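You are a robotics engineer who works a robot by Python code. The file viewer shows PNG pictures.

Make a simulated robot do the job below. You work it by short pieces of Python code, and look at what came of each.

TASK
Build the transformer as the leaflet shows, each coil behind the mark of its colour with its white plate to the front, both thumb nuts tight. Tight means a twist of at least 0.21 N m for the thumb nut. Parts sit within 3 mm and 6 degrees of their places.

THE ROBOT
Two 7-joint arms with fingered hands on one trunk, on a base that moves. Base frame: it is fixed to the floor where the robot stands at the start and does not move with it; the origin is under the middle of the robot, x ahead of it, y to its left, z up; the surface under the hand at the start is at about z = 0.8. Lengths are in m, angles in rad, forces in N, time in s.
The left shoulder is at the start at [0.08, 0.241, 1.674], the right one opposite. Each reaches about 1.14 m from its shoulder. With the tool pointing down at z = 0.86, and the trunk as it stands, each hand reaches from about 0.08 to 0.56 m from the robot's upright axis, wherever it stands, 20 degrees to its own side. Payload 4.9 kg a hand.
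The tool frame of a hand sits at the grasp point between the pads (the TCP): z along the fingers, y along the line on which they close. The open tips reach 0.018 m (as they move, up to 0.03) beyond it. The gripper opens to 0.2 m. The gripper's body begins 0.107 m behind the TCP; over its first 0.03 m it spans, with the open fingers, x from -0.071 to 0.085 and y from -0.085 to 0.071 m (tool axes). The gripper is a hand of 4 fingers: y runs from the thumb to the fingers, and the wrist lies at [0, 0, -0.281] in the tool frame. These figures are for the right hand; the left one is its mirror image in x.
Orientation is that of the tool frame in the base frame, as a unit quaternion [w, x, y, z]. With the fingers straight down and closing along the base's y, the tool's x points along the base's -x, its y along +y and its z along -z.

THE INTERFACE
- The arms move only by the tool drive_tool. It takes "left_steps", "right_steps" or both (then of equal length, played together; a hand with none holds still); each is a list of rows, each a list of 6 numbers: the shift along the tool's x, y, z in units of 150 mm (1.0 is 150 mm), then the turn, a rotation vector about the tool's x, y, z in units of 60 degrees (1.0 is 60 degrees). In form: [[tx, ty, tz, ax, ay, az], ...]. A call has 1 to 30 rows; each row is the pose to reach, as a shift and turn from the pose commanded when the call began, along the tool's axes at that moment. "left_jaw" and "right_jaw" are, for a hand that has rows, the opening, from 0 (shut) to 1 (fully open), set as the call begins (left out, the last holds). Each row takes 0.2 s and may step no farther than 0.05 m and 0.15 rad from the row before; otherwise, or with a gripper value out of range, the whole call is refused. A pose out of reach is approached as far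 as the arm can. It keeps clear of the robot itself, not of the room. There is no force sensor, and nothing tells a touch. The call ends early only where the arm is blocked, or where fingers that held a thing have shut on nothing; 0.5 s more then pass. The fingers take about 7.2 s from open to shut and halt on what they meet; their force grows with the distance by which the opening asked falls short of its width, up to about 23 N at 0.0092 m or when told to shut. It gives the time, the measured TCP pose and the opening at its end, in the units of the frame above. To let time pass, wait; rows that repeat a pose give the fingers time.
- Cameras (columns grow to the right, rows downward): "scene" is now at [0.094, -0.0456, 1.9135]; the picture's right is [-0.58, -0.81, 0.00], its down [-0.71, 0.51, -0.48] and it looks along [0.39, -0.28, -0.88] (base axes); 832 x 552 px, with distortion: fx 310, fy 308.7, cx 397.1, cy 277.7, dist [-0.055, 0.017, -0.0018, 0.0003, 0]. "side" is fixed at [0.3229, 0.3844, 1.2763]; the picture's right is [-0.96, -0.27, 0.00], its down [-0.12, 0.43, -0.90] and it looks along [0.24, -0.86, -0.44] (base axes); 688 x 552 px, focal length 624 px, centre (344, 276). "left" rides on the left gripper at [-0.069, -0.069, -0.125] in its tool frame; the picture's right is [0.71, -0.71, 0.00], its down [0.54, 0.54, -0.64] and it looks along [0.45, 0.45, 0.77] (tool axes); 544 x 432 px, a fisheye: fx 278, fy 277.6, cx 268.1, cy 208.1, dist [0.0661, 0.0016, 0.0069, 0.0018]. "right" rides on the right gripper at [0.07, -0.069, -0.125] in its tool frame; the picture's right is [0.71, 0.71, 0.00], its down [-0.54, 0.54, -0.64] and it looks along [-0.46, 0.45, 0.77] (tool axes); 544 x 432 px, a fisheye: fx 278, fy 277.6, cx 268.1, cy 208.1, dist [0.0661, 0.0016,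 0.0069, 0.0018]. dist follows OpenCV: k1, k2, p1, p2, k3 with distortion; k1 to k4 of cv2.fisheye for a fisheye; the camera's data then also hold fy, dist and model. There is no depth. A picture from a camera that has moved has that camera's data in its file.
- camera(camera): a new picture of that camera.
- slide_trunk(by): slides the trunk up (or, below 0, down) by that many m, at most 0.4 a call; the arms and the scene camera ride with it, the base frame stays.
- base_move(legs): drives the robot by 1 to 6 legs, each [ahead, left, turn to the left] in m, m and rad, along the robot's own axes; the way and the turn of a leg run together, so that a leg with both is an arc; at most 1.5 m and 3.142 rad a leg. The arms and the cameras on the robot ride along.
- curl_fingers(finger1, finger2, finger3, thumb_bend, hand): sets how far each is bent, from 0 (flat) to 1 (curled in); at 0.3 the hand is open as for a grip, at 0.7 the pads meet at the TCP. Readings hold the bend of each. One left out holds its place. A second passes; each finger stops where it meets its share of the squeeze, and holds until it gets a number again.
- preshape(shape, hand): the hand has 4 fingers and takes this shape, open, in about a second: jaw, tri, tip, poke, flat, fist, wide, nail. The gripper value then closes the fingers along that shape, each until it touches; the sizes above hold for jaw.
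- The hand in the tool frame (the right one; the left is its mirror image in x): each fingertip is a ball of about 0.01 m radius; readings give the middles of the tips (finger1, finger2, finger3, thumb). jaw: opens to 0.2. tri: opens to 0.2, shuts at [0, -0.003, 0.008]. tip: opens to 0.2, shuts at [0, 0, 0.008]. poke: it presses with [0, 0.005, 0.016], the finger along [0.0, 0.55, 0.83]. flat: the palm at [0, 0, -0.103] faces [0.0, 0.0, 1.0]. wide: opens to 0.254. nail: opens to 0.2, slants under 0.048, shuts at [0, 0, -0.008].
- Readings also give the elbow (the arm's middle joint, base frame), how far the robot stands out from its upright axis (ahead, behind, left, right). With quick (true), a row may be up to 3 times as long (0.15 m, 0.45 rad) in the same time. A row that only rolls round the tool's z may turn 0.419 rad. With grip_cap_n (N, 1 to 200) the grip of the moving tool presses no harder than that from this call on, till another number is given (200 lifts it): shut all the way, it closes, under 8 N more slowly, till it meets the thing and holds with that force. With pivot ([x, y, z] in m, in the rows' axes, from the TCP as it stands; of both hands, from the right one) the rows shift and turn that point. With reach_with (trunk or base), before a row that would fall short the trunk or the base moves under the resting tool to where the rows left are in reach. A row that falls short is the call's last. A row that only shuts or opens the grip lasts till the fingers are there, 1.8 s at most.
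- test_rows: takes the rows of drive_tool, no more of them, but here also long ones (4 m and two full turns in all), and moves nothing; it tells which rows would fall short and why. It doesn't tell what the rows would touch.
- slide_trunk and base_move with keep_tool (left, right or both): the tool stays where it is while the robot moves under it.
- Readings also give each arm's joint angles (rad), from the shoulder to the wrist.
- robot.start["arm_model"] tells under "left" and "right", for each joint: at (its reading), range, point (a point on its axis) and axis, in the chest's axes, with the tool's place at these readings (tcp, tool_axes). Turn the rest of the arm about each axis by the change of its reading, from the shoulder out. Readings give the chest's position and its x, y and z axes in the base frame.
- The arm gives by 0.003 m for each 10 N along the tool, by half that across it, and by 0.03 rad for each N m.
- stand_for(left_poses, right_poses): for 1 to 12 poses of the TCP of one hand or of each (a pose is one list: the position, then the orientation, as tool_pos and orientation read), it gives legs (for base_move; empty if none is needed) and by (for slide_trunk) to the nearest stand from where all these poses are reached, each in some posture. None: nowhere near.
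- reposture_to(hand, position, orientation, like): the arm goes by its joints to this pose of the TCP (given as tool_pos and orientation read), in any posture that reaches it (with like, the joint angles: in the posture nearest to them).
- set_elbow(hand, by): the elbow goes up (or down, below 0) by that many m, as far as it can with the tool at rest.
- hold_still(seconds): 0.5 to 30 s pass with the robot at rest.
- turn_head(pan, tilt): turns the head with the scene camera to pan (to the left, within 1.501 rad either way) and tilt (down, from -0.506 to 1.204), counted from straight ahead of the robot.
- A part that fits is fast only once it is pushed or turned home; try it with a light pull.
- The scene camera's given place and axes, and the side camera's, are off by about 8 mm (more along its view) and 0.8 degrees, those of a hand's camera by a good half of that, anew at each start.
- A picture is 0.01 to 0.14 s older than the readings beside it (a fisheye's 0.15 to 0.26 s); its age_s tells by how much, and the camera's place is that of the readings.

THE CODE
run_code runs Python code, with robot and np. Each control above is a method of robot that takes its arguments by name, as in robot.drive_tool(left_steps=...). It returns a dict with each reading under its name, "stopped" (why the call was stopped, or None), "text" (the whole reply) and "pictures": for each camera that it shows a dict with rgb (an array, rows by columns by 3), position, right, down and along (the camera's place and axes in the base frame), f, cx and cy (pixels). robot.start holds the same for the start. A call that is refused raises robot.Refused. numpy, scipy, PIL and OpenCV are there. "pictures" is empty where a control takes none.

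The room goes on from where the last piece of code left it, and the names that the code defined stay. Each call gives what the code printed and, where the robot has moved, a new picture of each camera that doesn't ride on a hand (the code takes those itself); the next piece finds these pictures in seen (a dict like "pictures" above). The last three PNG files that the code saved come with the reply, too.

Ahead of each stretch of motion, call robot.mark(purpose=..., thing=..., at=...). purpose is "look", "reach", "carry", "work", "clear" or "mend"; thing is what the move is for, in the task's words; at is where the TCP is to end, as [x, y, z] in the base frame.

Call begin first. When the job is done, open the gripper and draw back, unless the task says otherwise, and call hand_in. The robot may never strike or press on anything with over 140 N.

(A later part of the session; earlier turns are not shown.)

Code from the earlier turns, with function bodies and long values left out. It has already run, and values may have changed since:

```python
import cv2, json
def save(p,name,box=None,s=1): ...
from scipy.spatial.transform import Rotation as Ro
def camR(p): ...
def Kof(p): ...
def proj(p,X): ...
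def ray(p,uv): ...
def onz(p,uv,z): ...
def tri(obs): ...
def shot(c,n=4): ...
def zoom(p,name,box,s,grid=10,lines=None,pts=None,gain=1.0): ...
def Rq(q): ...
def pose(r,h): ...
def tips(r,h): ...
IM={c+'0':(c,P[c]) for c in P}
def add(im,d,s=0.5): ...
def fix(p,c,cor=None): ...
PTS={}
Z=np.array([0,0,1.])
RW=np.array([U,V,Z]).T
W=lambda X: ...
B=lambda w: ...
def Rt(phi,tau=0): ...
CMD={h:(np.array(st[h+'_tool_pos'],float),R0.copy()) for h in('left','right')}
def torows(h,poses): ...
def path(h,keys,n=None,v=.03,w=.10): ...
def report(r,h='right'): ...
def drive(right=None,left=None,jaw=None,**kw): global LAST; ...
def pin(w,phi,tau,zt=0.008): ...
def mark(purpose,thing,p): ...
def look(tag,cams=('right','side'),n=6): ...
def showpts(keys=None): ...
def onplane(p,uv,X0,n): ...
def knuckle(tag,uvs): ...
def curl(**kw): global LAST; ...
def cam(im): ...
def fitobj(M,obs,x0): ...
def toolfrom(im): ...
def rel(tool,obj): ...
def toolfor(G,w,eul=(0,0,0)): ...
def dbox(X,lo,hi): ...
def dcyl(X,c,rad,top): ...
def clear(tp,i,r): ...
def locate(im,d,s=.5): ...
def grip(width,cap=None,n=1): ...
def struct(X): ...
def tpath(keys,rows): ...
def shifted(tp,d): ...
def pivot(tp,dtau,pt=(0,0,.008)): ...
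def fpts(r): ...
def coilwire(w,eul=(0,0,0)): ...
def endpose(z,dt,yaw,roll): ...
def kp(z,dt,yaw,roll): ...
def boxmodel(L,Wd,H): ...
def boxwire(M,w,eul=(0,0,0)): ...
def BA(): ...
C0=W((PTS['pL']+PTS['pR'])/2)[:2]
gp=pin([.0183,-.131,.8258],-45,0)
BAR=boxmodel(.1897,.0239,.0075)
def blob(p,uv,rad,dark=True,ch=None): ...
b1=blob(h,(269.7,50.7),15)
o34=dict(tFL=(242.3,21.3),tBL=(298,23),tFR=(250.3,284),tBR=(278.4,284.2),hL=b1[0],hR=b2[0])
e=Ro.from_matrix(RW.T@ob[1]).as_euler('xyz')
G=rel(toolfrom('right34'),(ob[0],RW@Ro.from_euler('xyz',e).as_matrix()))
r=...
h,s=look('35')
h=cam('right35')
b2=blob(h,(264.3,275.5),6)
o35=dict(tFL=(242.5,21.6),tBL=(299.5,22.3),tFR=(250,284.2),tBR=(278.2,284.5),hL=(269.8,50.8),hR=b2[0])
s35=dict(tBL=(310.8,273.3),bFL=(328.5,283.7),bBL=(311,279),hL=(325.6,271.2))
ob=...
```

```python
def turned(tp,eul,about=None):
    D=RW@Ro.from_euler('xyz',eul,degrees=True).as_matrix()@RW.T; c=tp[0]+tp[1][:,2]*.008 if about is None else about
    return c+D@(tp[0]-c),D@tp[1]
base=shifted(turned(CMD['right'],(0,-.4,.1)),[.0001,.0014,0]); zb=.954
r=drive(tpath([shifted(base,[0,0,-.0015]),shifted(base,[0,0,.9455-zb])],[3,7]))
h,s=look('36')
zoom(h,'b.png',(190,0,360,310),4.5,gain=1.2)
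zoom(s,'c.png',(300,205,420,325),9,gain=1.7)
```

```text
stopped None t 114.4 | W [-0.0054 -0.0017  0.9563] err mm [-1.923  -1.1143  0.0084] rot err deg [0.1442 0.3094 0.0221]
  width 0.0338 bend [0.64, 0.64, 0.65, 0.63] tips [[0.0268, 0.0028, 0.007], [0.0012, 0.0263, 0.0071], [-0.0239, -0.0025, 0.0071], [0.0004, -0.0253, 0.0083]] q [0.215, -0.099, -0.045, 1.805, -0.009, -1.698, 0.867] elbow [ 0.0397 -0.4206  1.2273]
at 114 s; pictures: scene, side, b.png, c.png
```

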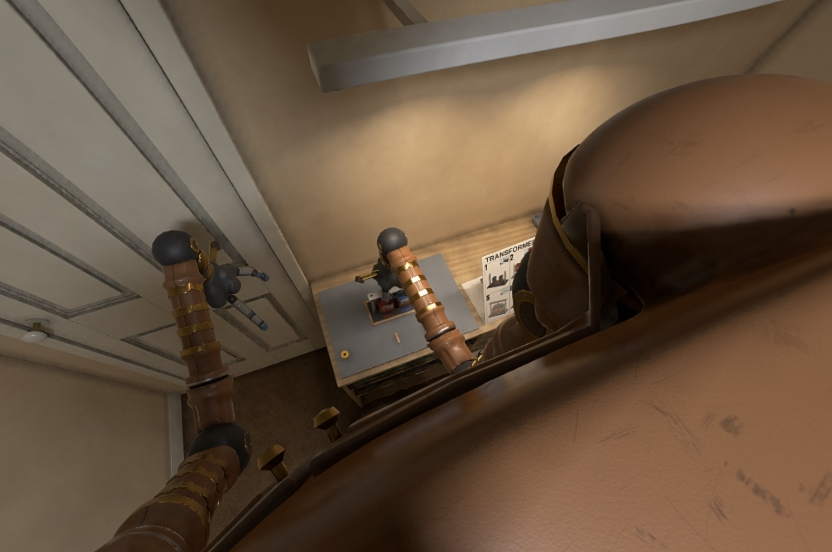

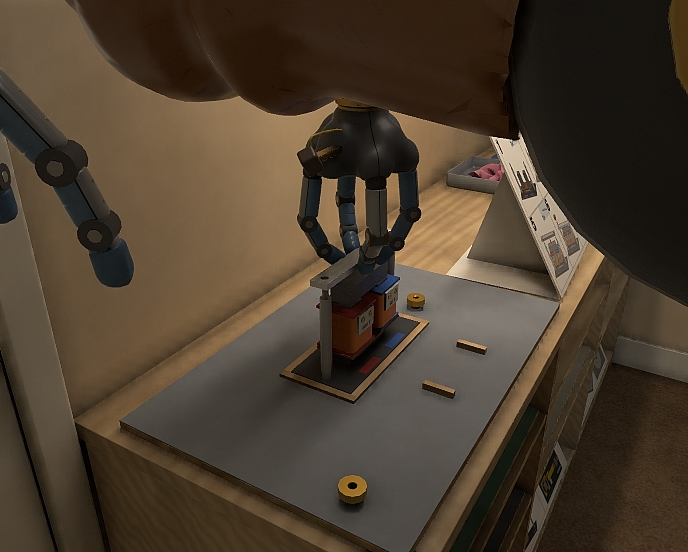

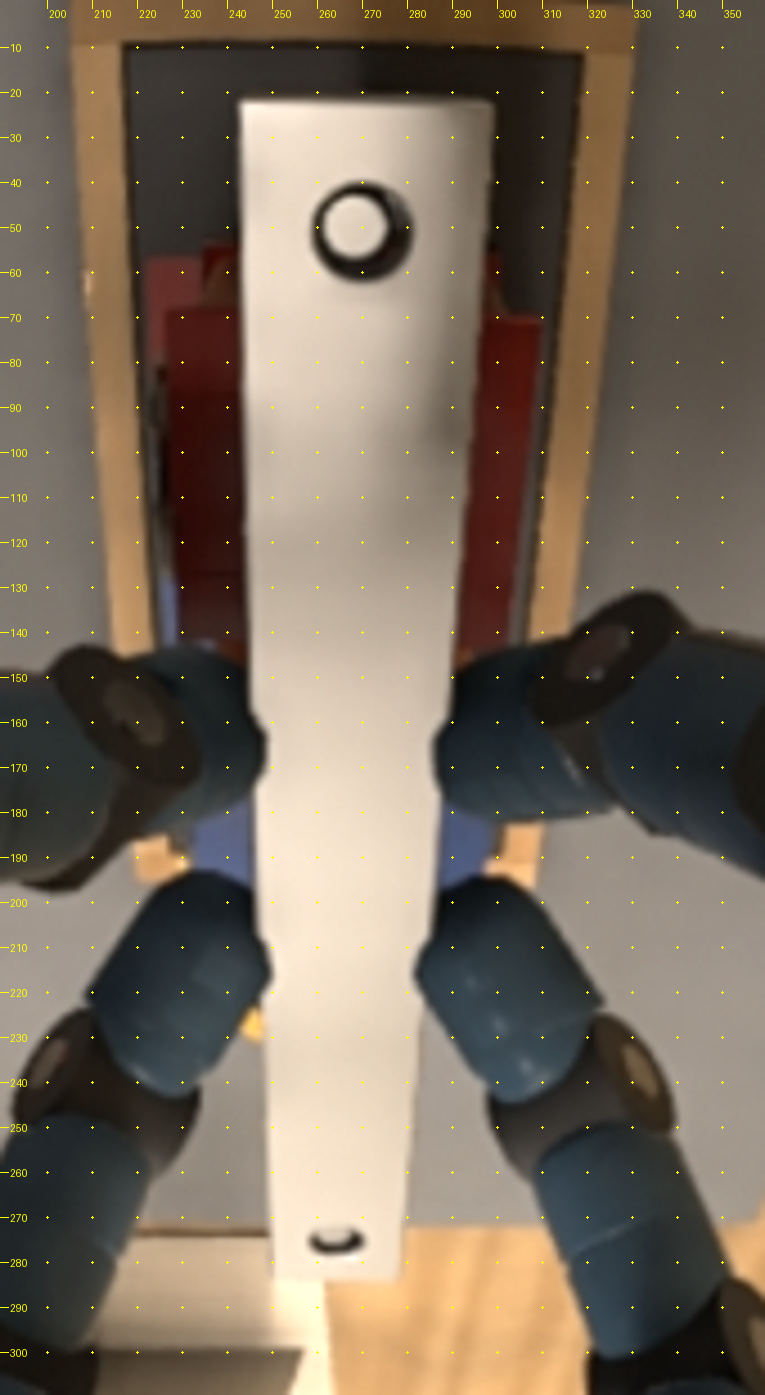

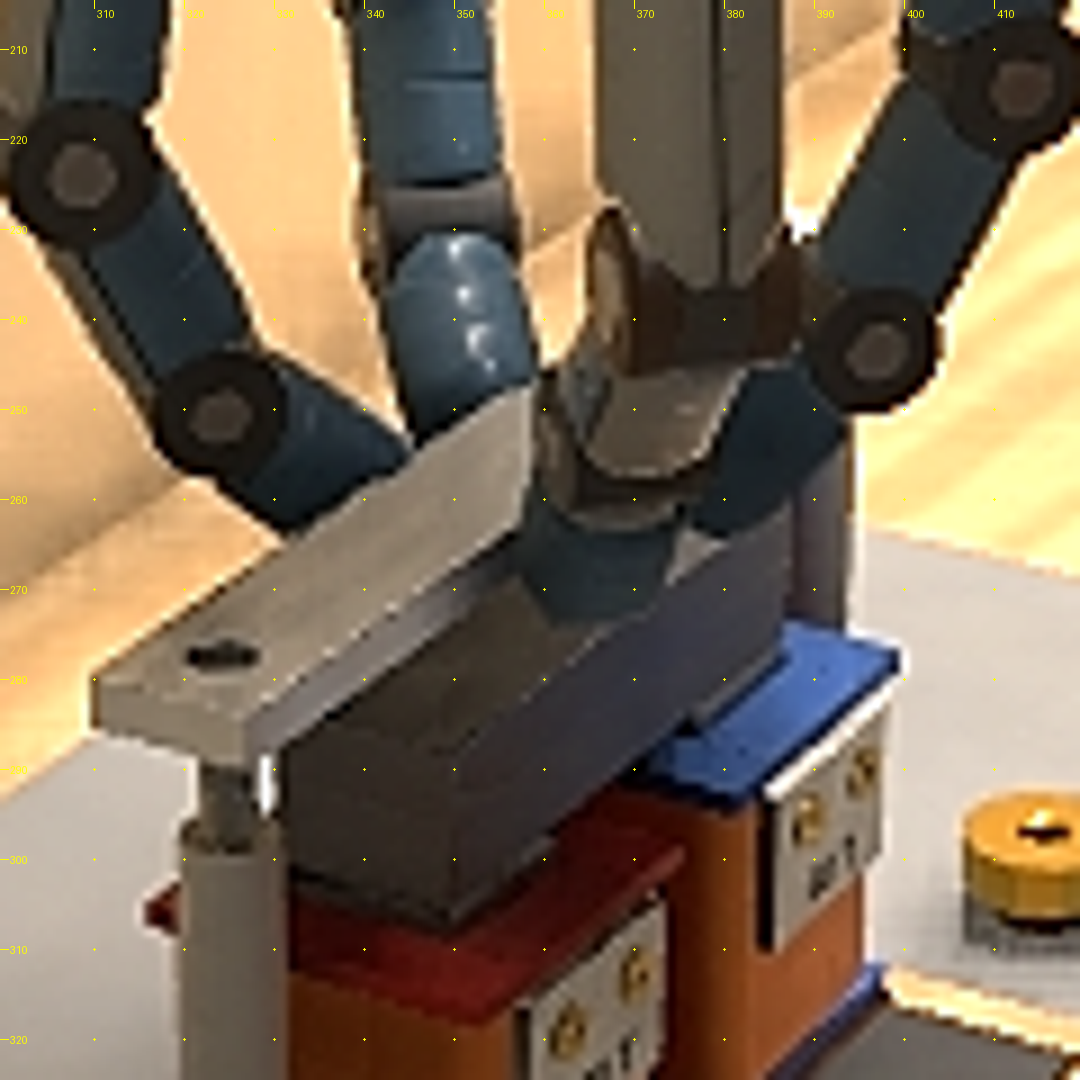

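```python
r=drive(path('right',[shifted(base,[0,-.0004,.931-zb])],n=5))
h,s=look('37')
zoom(s,'a.png',(300,205,420,325),9,gain=1.7)
mark('clear','clamp bar',pin([C0[0],C0[1],.98],-45,0))
r=grip(.058)
h,s=look('38')
zoom(h,'b.png',(190,0,360,320),4.2,gain=1.2)
zoom(s,'c.png',(300,205,420,325),9,gain=1.7)
```

```text
stopped None t 115.9 | W [-0.005  -0.0011  0.947 ] err mm [-1.4797 -0.0713  5.2084] rot err deg [0.203  0.2111 0.0223]
  width 0.0341 bend [0.64, 0.64, 0.65, 0.63] tips [[0.0268, 0.0028, 0.007], [0.0012, 0.0263, 0.0071], [-0.0239, -0.0025, 0.0071], [0.0004, -0.0253, 0.0083]] q [0.213, -0.099, -0.047, 1.778, -0.014, -1.672, 0.871] elbow [ 0.0386 -0.4175  1.2239]
stopped None t 117.4 | W [-0.0035 -0.0027  0.9433] err mm [ 0.0218 -1.7283  1.5084] rot err deg [-0.0334 -0.0635  0.0205]
  width 0.0589 bend [0.58, 0.59, 0.58, 0.58] tips [[0.0395, -0.0004, 0.0077], [0.0001, 0.038, 0.0085], [-0.0388, 0.0003, 0.0086], [-0.0005, -0.039, 0.0081]] q [0.213, -0.099, -0.047, 1.77, -0.016, -1.665, 0.871] elbow [ 0.0402 -0.418   1.2271]
at 117 s; pictures: scene, side, a.png, b.png, c.png
```

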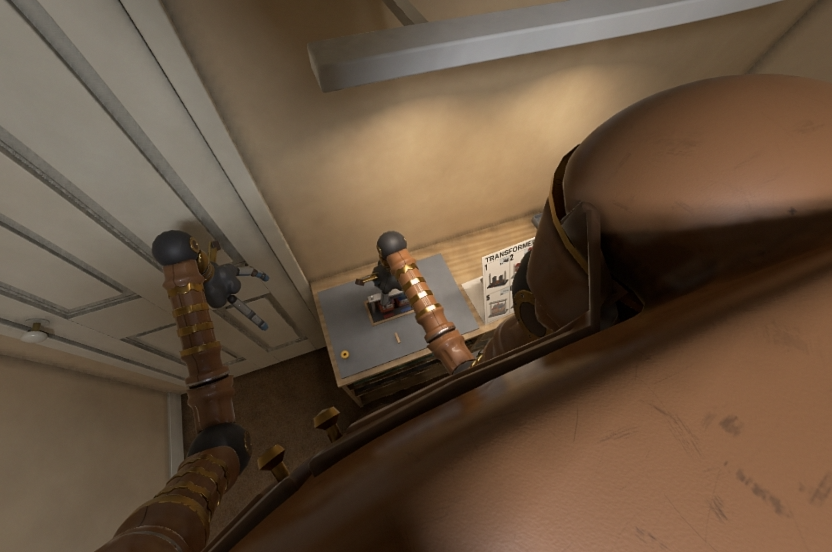

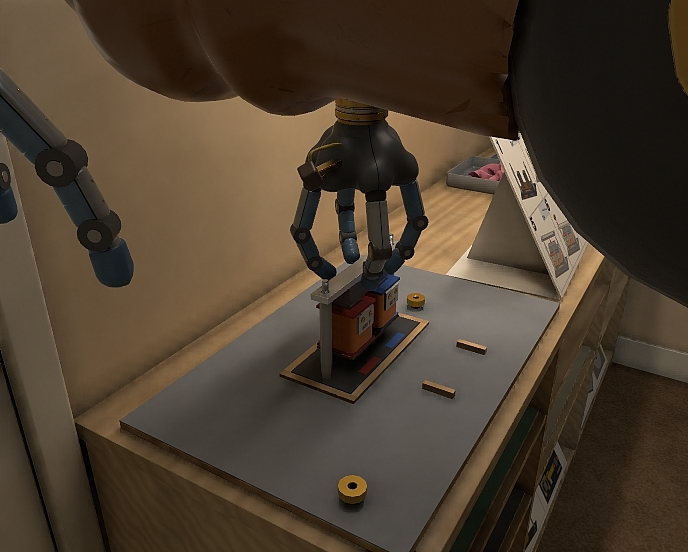

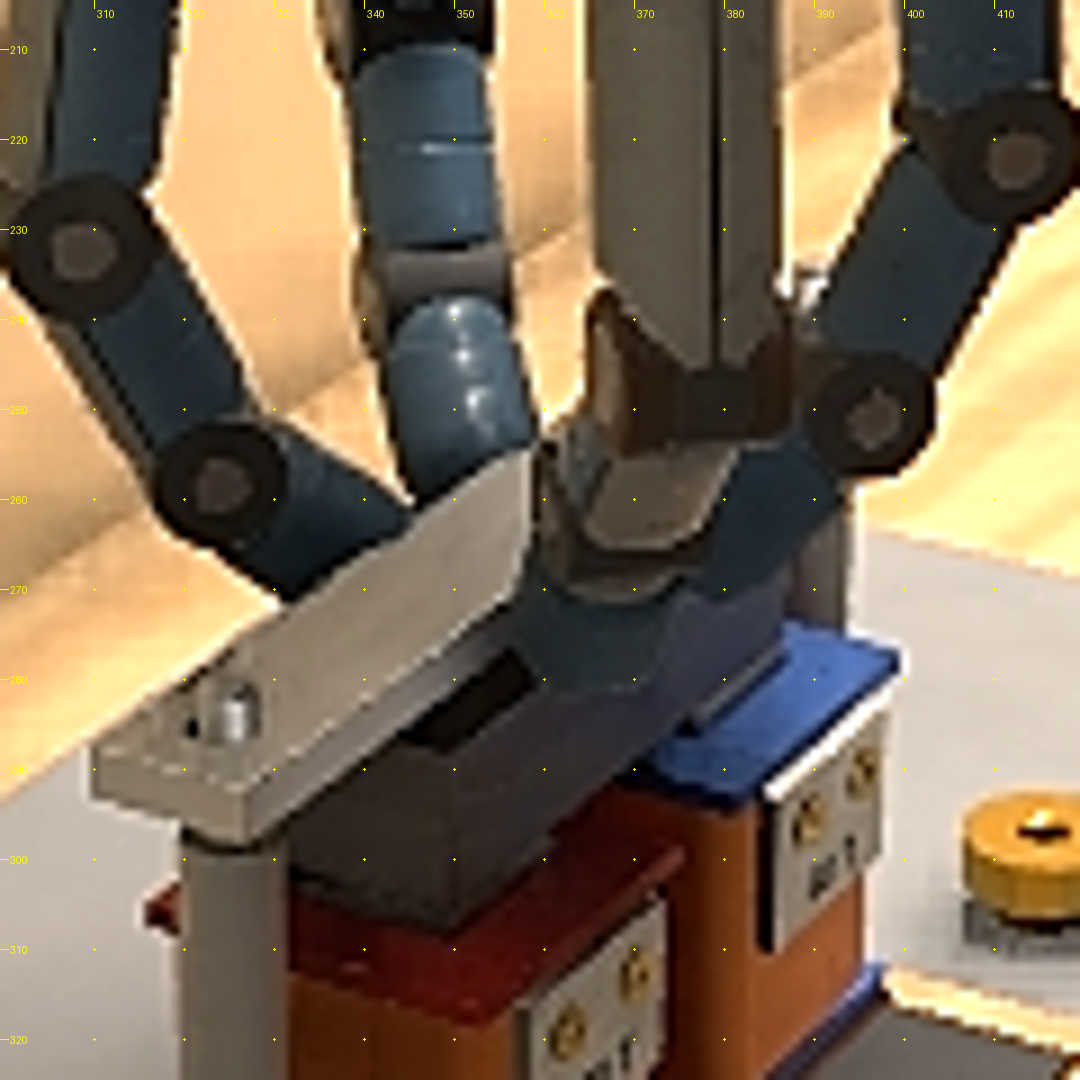

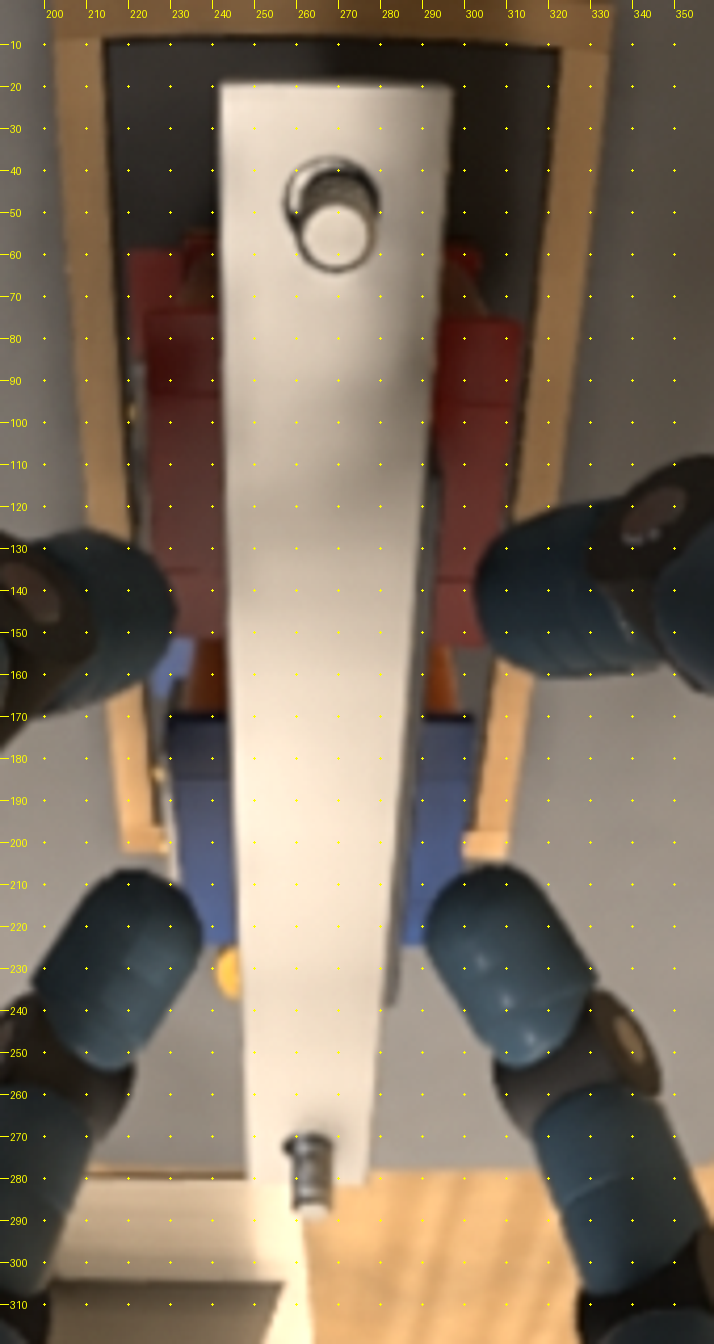

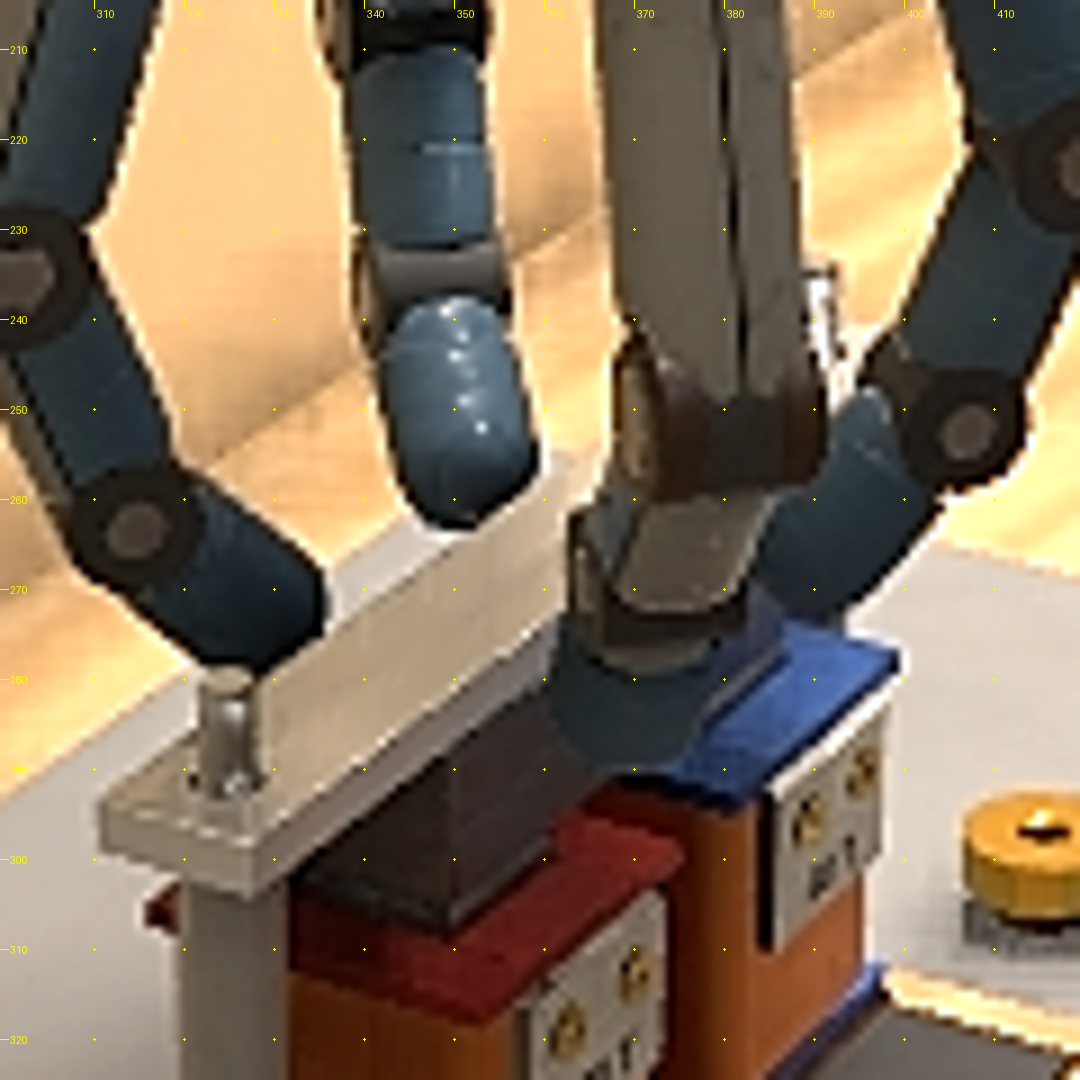

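```python
nB=W(PTS['nutB']); nA=W(PTS['nutA']); pR=W(PTS['pR']); pL=W(PTS['pL'])
away=(nB-pR)*[1,1,0]; away/=np.linalg.norm(away); ph=np.degrees(np.arctan2(away[1],away[0]))+45; print(away,ph)
def lean(w,phi,th):
    R=Ro.from_rotvec(RW@np.cross(Z,away)*np.radians(th)).as_matrix()@Rt(phi); return B(w)-R[:,2]*.008,R
mark('reach','thumb nut',lean([nB[0],nB[1],.8255],ph,5))
r=drive(tpath([pin([.004,-.002,.972],-40,0),pin([.09,-.01,.978],-5,0),lean([nB[0]+.003,nB[1],.93],ph-4,4),lean([nB[0],nB[1],.85],ph,5)],[4,9,14,20]),jaw=.2)
h,s=look('39')
zoom(h,'a.png',(0,0,544,432),2.5,grid=50,pts=[PTS[k] for k in('pL','pR','nutB','oBR','oFR','iFR','iBR','mBR')],gain=1.2)
zoom(h,'b.png',(200,90,400,240),6,gain=1.2)
zoom(s,'c.png',(340,140,500,330),6,gain=1.9)
```

```text
[ 0.9756 -0.2194 -0.    ] 32.328036043711094
Traceback (most recent call last):
  File "code56", line 7, in <module>
    r=drive(tpath([pin([.004,-.002,.972],-40,0),pin([.09,-.01,.978],-5,0),lean([nB[0]+.003,nB[1],.93],ph-4,4),lean([nB[0],nB[1],.85],ph,5)],[4,9,14,20]),jaw=.2)
  File "code8", line 30, in drive
    r=robot.drive_tool(**a,**kw); LAST=r
Refused: row 8 steps farther than a row can; nothing moved
at 117 s; pictures: scene, side
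```

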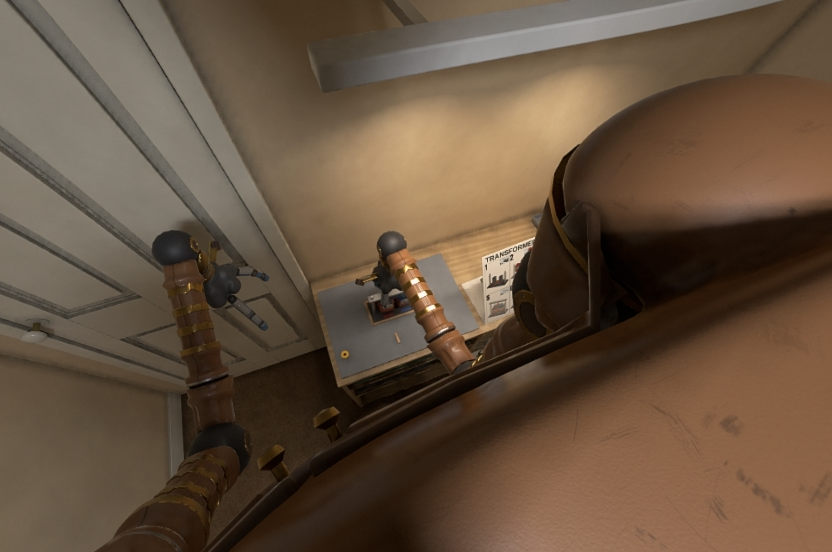

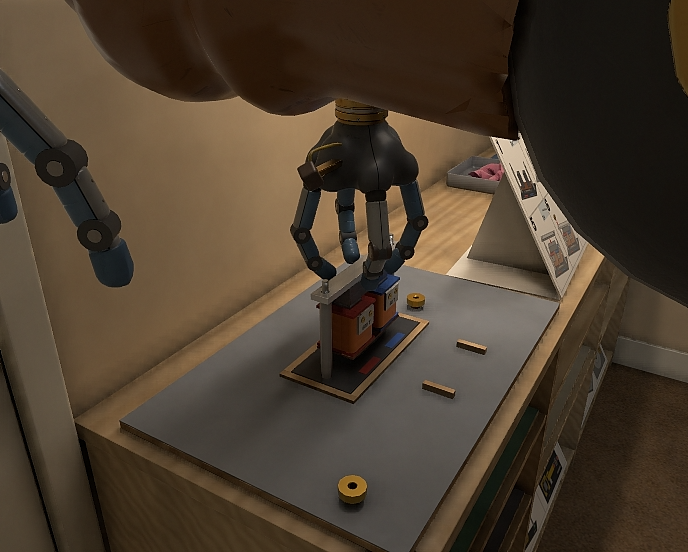

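```python
r=drive(tpath([pin([.004,-.002,.972],-36,0),pin([.09,-.01,.978],-2,0),lean([nB[0]+.003,nB[1],.935],ph-4,4),lean([nB[0],nB[1],.85],ph,5)],[4,10,16,22]),jaw=.2)
h,s=look('39')
zoom(h,'a.png',(0,0,544,432),2.5,grid=50,pts=[PTS[k] for k in('pL','pR','nutB','oBR','oFR','iFR','iBR','mBR')],gain=1.2)
zoom(h,'b.png',(200,90,400,240),6,gain=1.2)
zoom(s,'c.png',(340,140,500,330),6,gain=1.9)
```

```text
stopped None t 122.2 | W [ 0.1438 -0.0162  0.8574] err mm [-1.5576 -0.3246 -0.5696] rot err deg [-0.0771  0.0137 -0.0124]
  width 0.0405 bend [0.62, 0.62, 0.62, 0.62] tips [[0.0301, 0.0006, 0.0081], [-0.0001, 0.0292, 0.0082], [-0.0285, 0.0004, 0.0074], [0.0, -0.0303, 0.0076]] q [0.3, -0.084, 0.267, 1.543, 0.112, -1.468, -0.867] elbow [ 0.0496 -0.4152  1.2266]
at 122 s; pictures: scene, side, a.png, b.png, c.png
```

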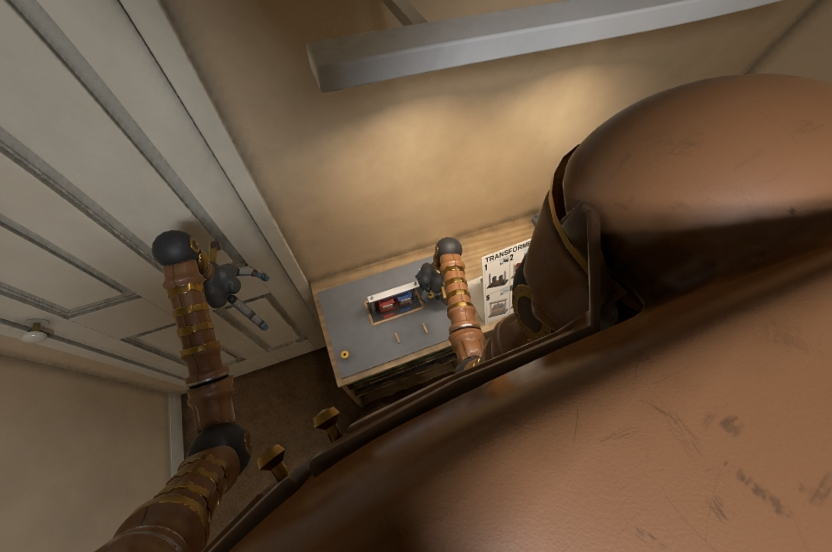

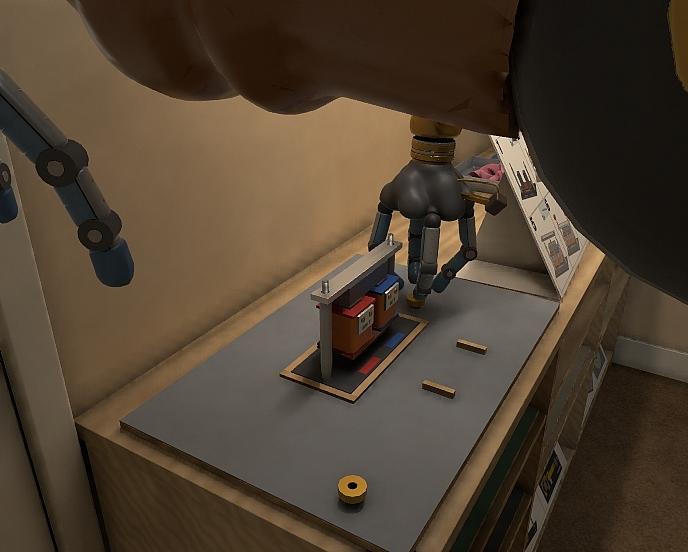

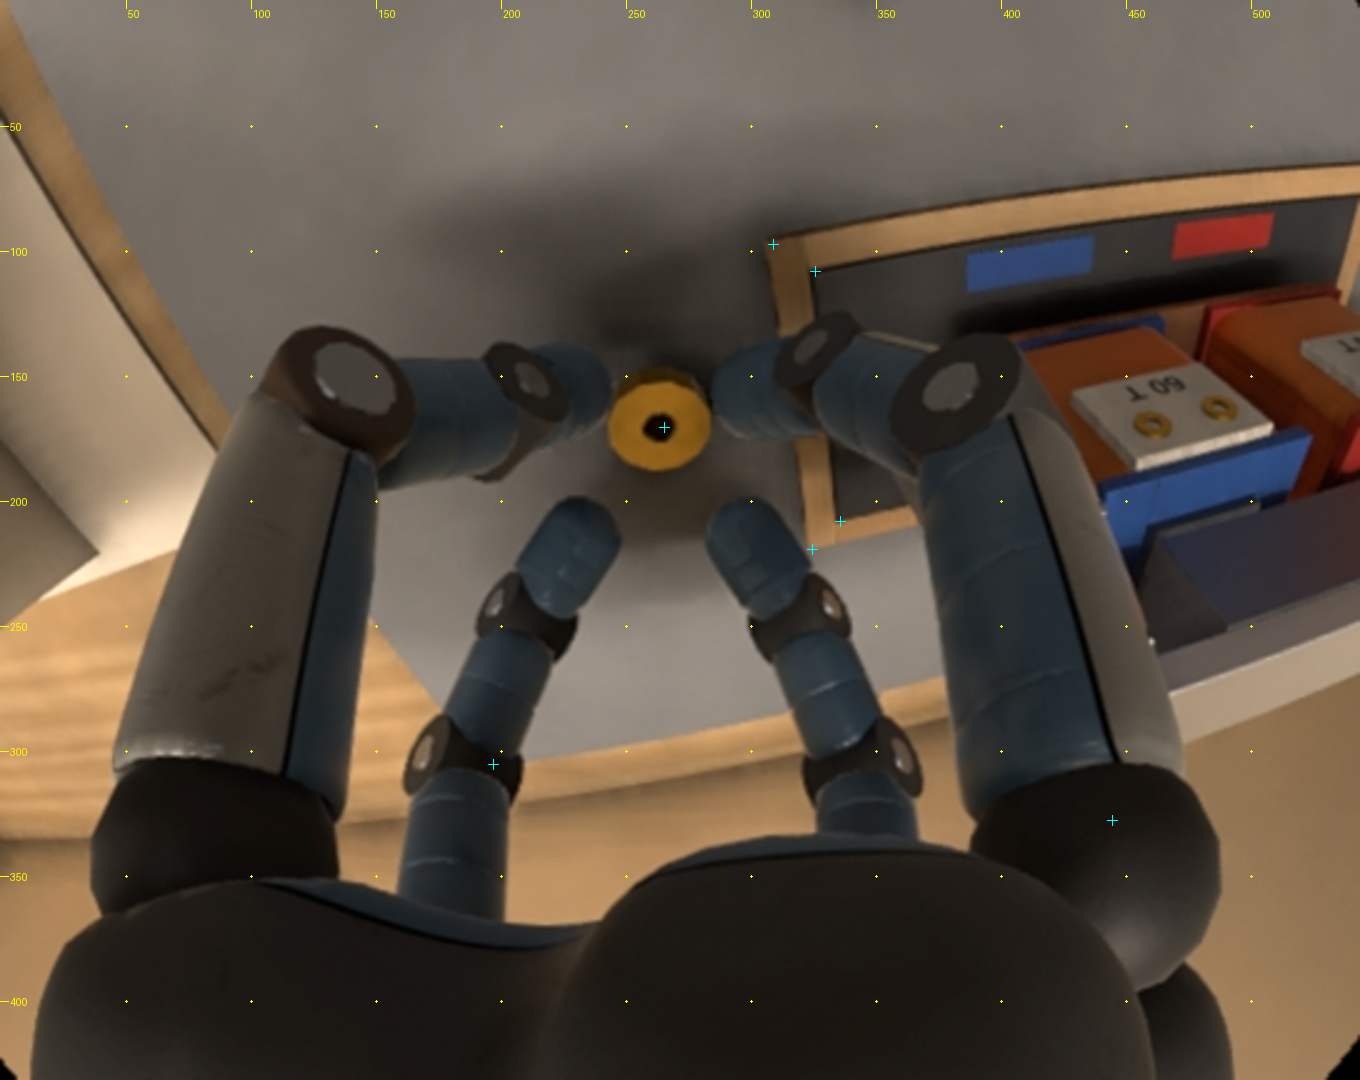

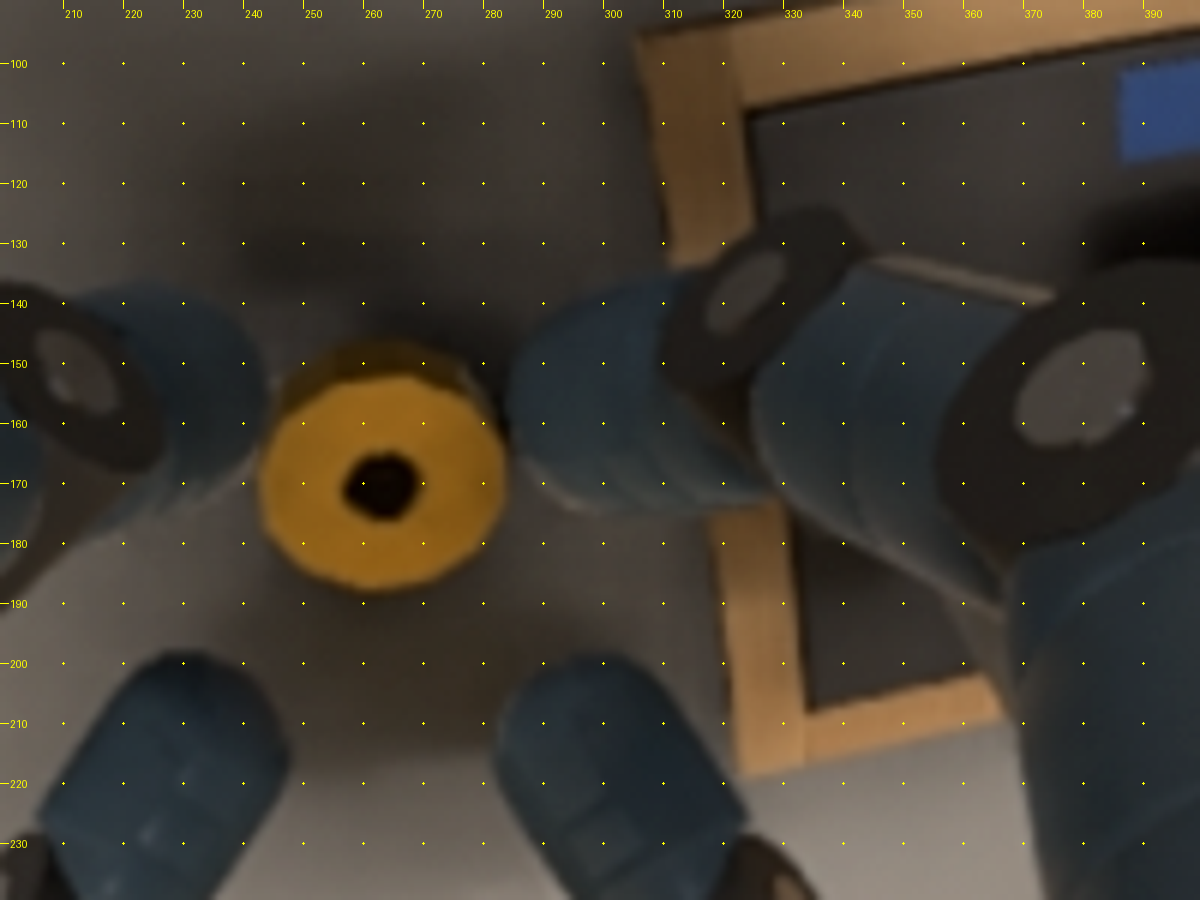

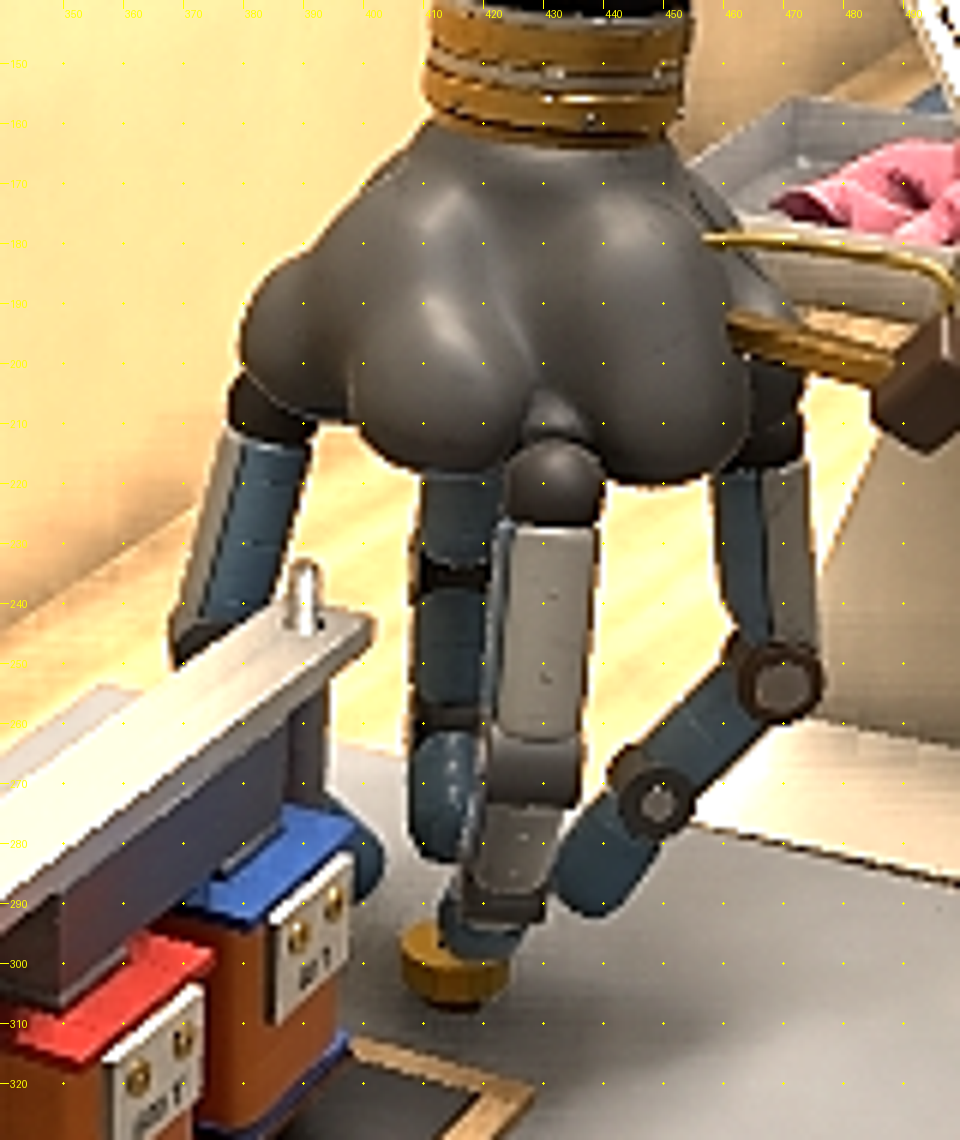

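```python
locate('right39',dict(nutB=(263.2,170.4),oFR=(305.5,96.3),iFR=(323.3,108),iBR=(334,208.3),oBR=(322.5,219.3)))
e=W(toolfrom('right39')[0])-W(CMD['right'][0]); print(e)
CMD['right']=shifted(CMD['right'],e)
r=drive(path('right',[lean([nB[0],nB[1],.8256],ph,5)],n=5),jaw=.18)
h,s=look('40')
zoom(h,'a.png',(200,110,350,260),6,gain=1.8)
if not r['stopped'] and np.linalg.norm(pose(r,'right')[0]-CMD['right'][0])<.0032:
    n2=nB+away*.015
    r=drive(tpath([lean([*(nB+away*.011)[:2],.8252],ph,2.5),pin([n2[0],n2[1],.8243],ph,0)],[4,7]),jaw=.145)
    h,s=look('41')
    zoom(h,'b.png',(200,110,350,260),6,gain=1.8)
    zoom(s,'c.png',(370,240,480,330),9,gain=1.9)
```

```text
jit [1.3965 0.1599 0.1325 0.0529 0.8592 0.461 ] res [-0.3 -0.   0.9  0.6  0.  -0.1 -0.1 -0.4  0.   0. ]
[-0.0003 -0.0014 -0.0007]
stopped None t 123.7 | W [ 0.1456 -0.0157  0.8342] err mm [0.2722 0.1869 0.6304] rot err deg [-0.0816  0.0117 -0.1043]
  width 0.0364 bend [0.63, 0.63, 0.63, 0.63] tips [[0.028, 0.0, 0.0083], [-0.0009, 0.0276, 0.0082], [-0.0269, -0.0004, 0.0076], [-0.0001, -0.0281, 0.0075]] q [0.3, -0.066, 0.269, 1.47, 0.108, -1.41, -0.878] elbow [ 0.0515 -0.407   1.2263]
stopped None t 125.5 | W [ 0.1591 -0.0191  0.8337] err mm [-0.1714 -0.0637  1.4   ] rot err deg [-0.    -0.     0.121]
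  width 0.0317 bend [0.66, 0.67, 0.67, 0.63] tips [[0.0209, 0.0004, 0.0061], [-0.0008, 0.0195, 0.0059], [-0.0205, 0.0, 0.0063], [-0.0004, -0.022, 0.0057]] q [0.288, -0.07, 0.258, 1.471, 0.021, -1.4, -0.84] elbow [ 0.0515 -0.407   1.2263]
at 125 s; pictures: scene, side, a.png, b.png, c.png
```

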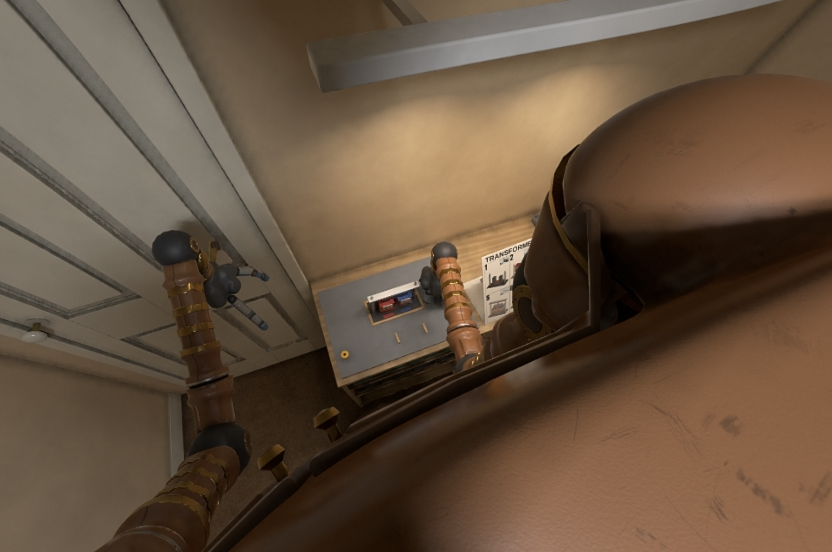

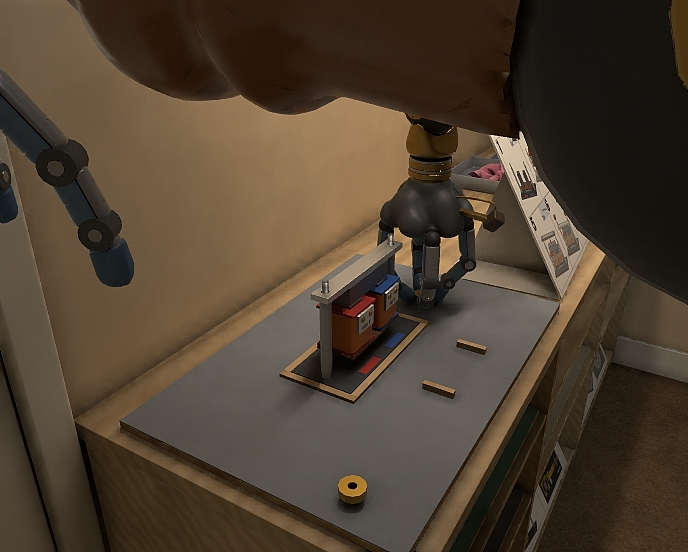

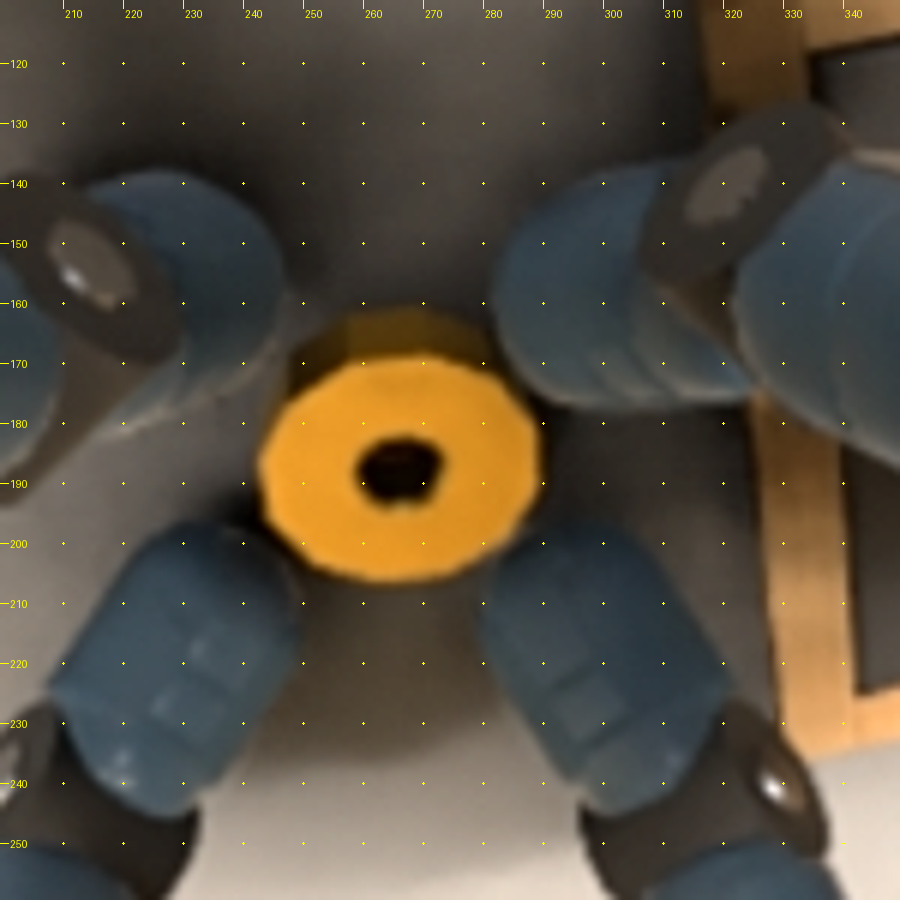

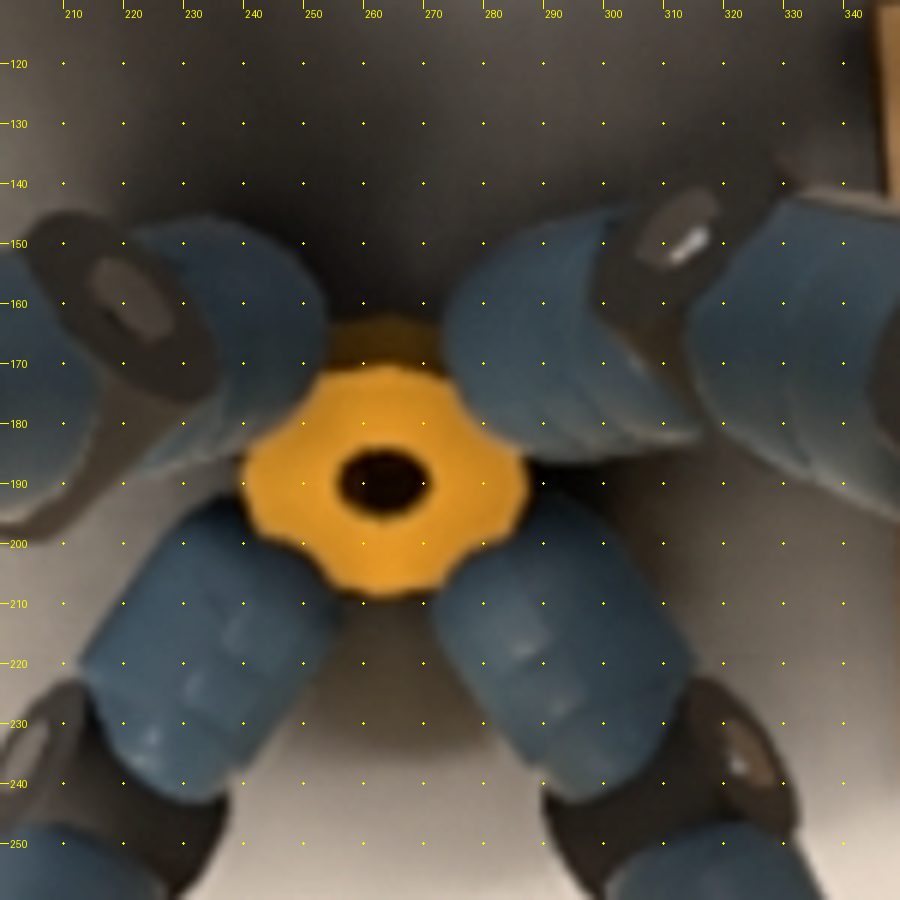

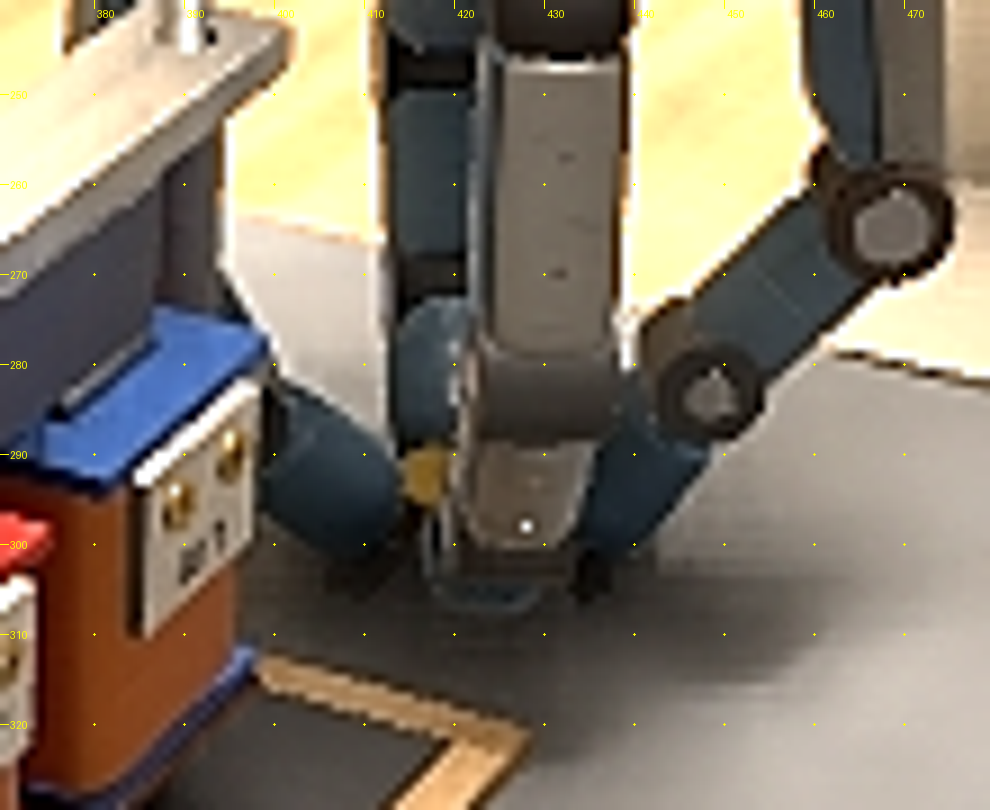

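```python
TC=fix(IM['T'][1],'right')
def nut_in_tool(uv,z): return onz(TC,[uv],z)[0]
for z in(.003,.004,.005,.006): print(z,nut_in_tool((263.5,190),z),np.linalg.norm(nut_in_tool((239.7,189),z)-nut_in_tool((287.7,190),z)))
print(proj(TC,[[0,0,.004],[0,0,.005]]), np.linalg.norm(np.diff(onz(cam('right39'),[(242.3,171),(284,168)],.8282),axis=0)))
mark('carry','thumb nut',pin([pR[0],pR[1],.962],160,0))
r=drive(path('right',[pin([n2[0],n2[1],.845],ph,0)],n=4))
h,s=look('42')
zoom(h,'b.png',(200,110,350,260),6,gain=1.8)
zoom(s,'c.png',(370,230,480,320),9,gain=1.9)
```

```text
0.003 [ 0.0004 -0.0019  0.003 ] 0.028250867154503
0.004 [-0.0001 -0.0014  0.004 ] 0.028466875397035265
0.005 [-0.0007 -0.0009  0.005 ] 0.028682883639567527
0.006 [-0.0012 -0.0004  0.006 ] 0.028898891882099802
[[265.37   191.2064]
 [265.3831 190.1961]] 0.027976722646610486
stopped None t 126.8 | W [ 0.1595 -0.0184  0.8545] err mm [0.1487 0.6488 1.5   ] rot err deg [-0.     0.     0.121]
  width 0.0323 bend [0.66, 0.67, 0.66, 0.64] tips [[0.0209, 0.0004, 0.0061], [-0.0008, 0.0195, 0.0059], [-0.0205, 0.0, 0.0063], [-0.0004, -0.022, 0.0057]] q [0.286, -0.08, 0.258, 1.534, 0.023, -1.452, -0.838] elbow [ 0.0515 -0.4104  1.2231]
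at 127 s; pictures: scene, side, b.png, c.png
```

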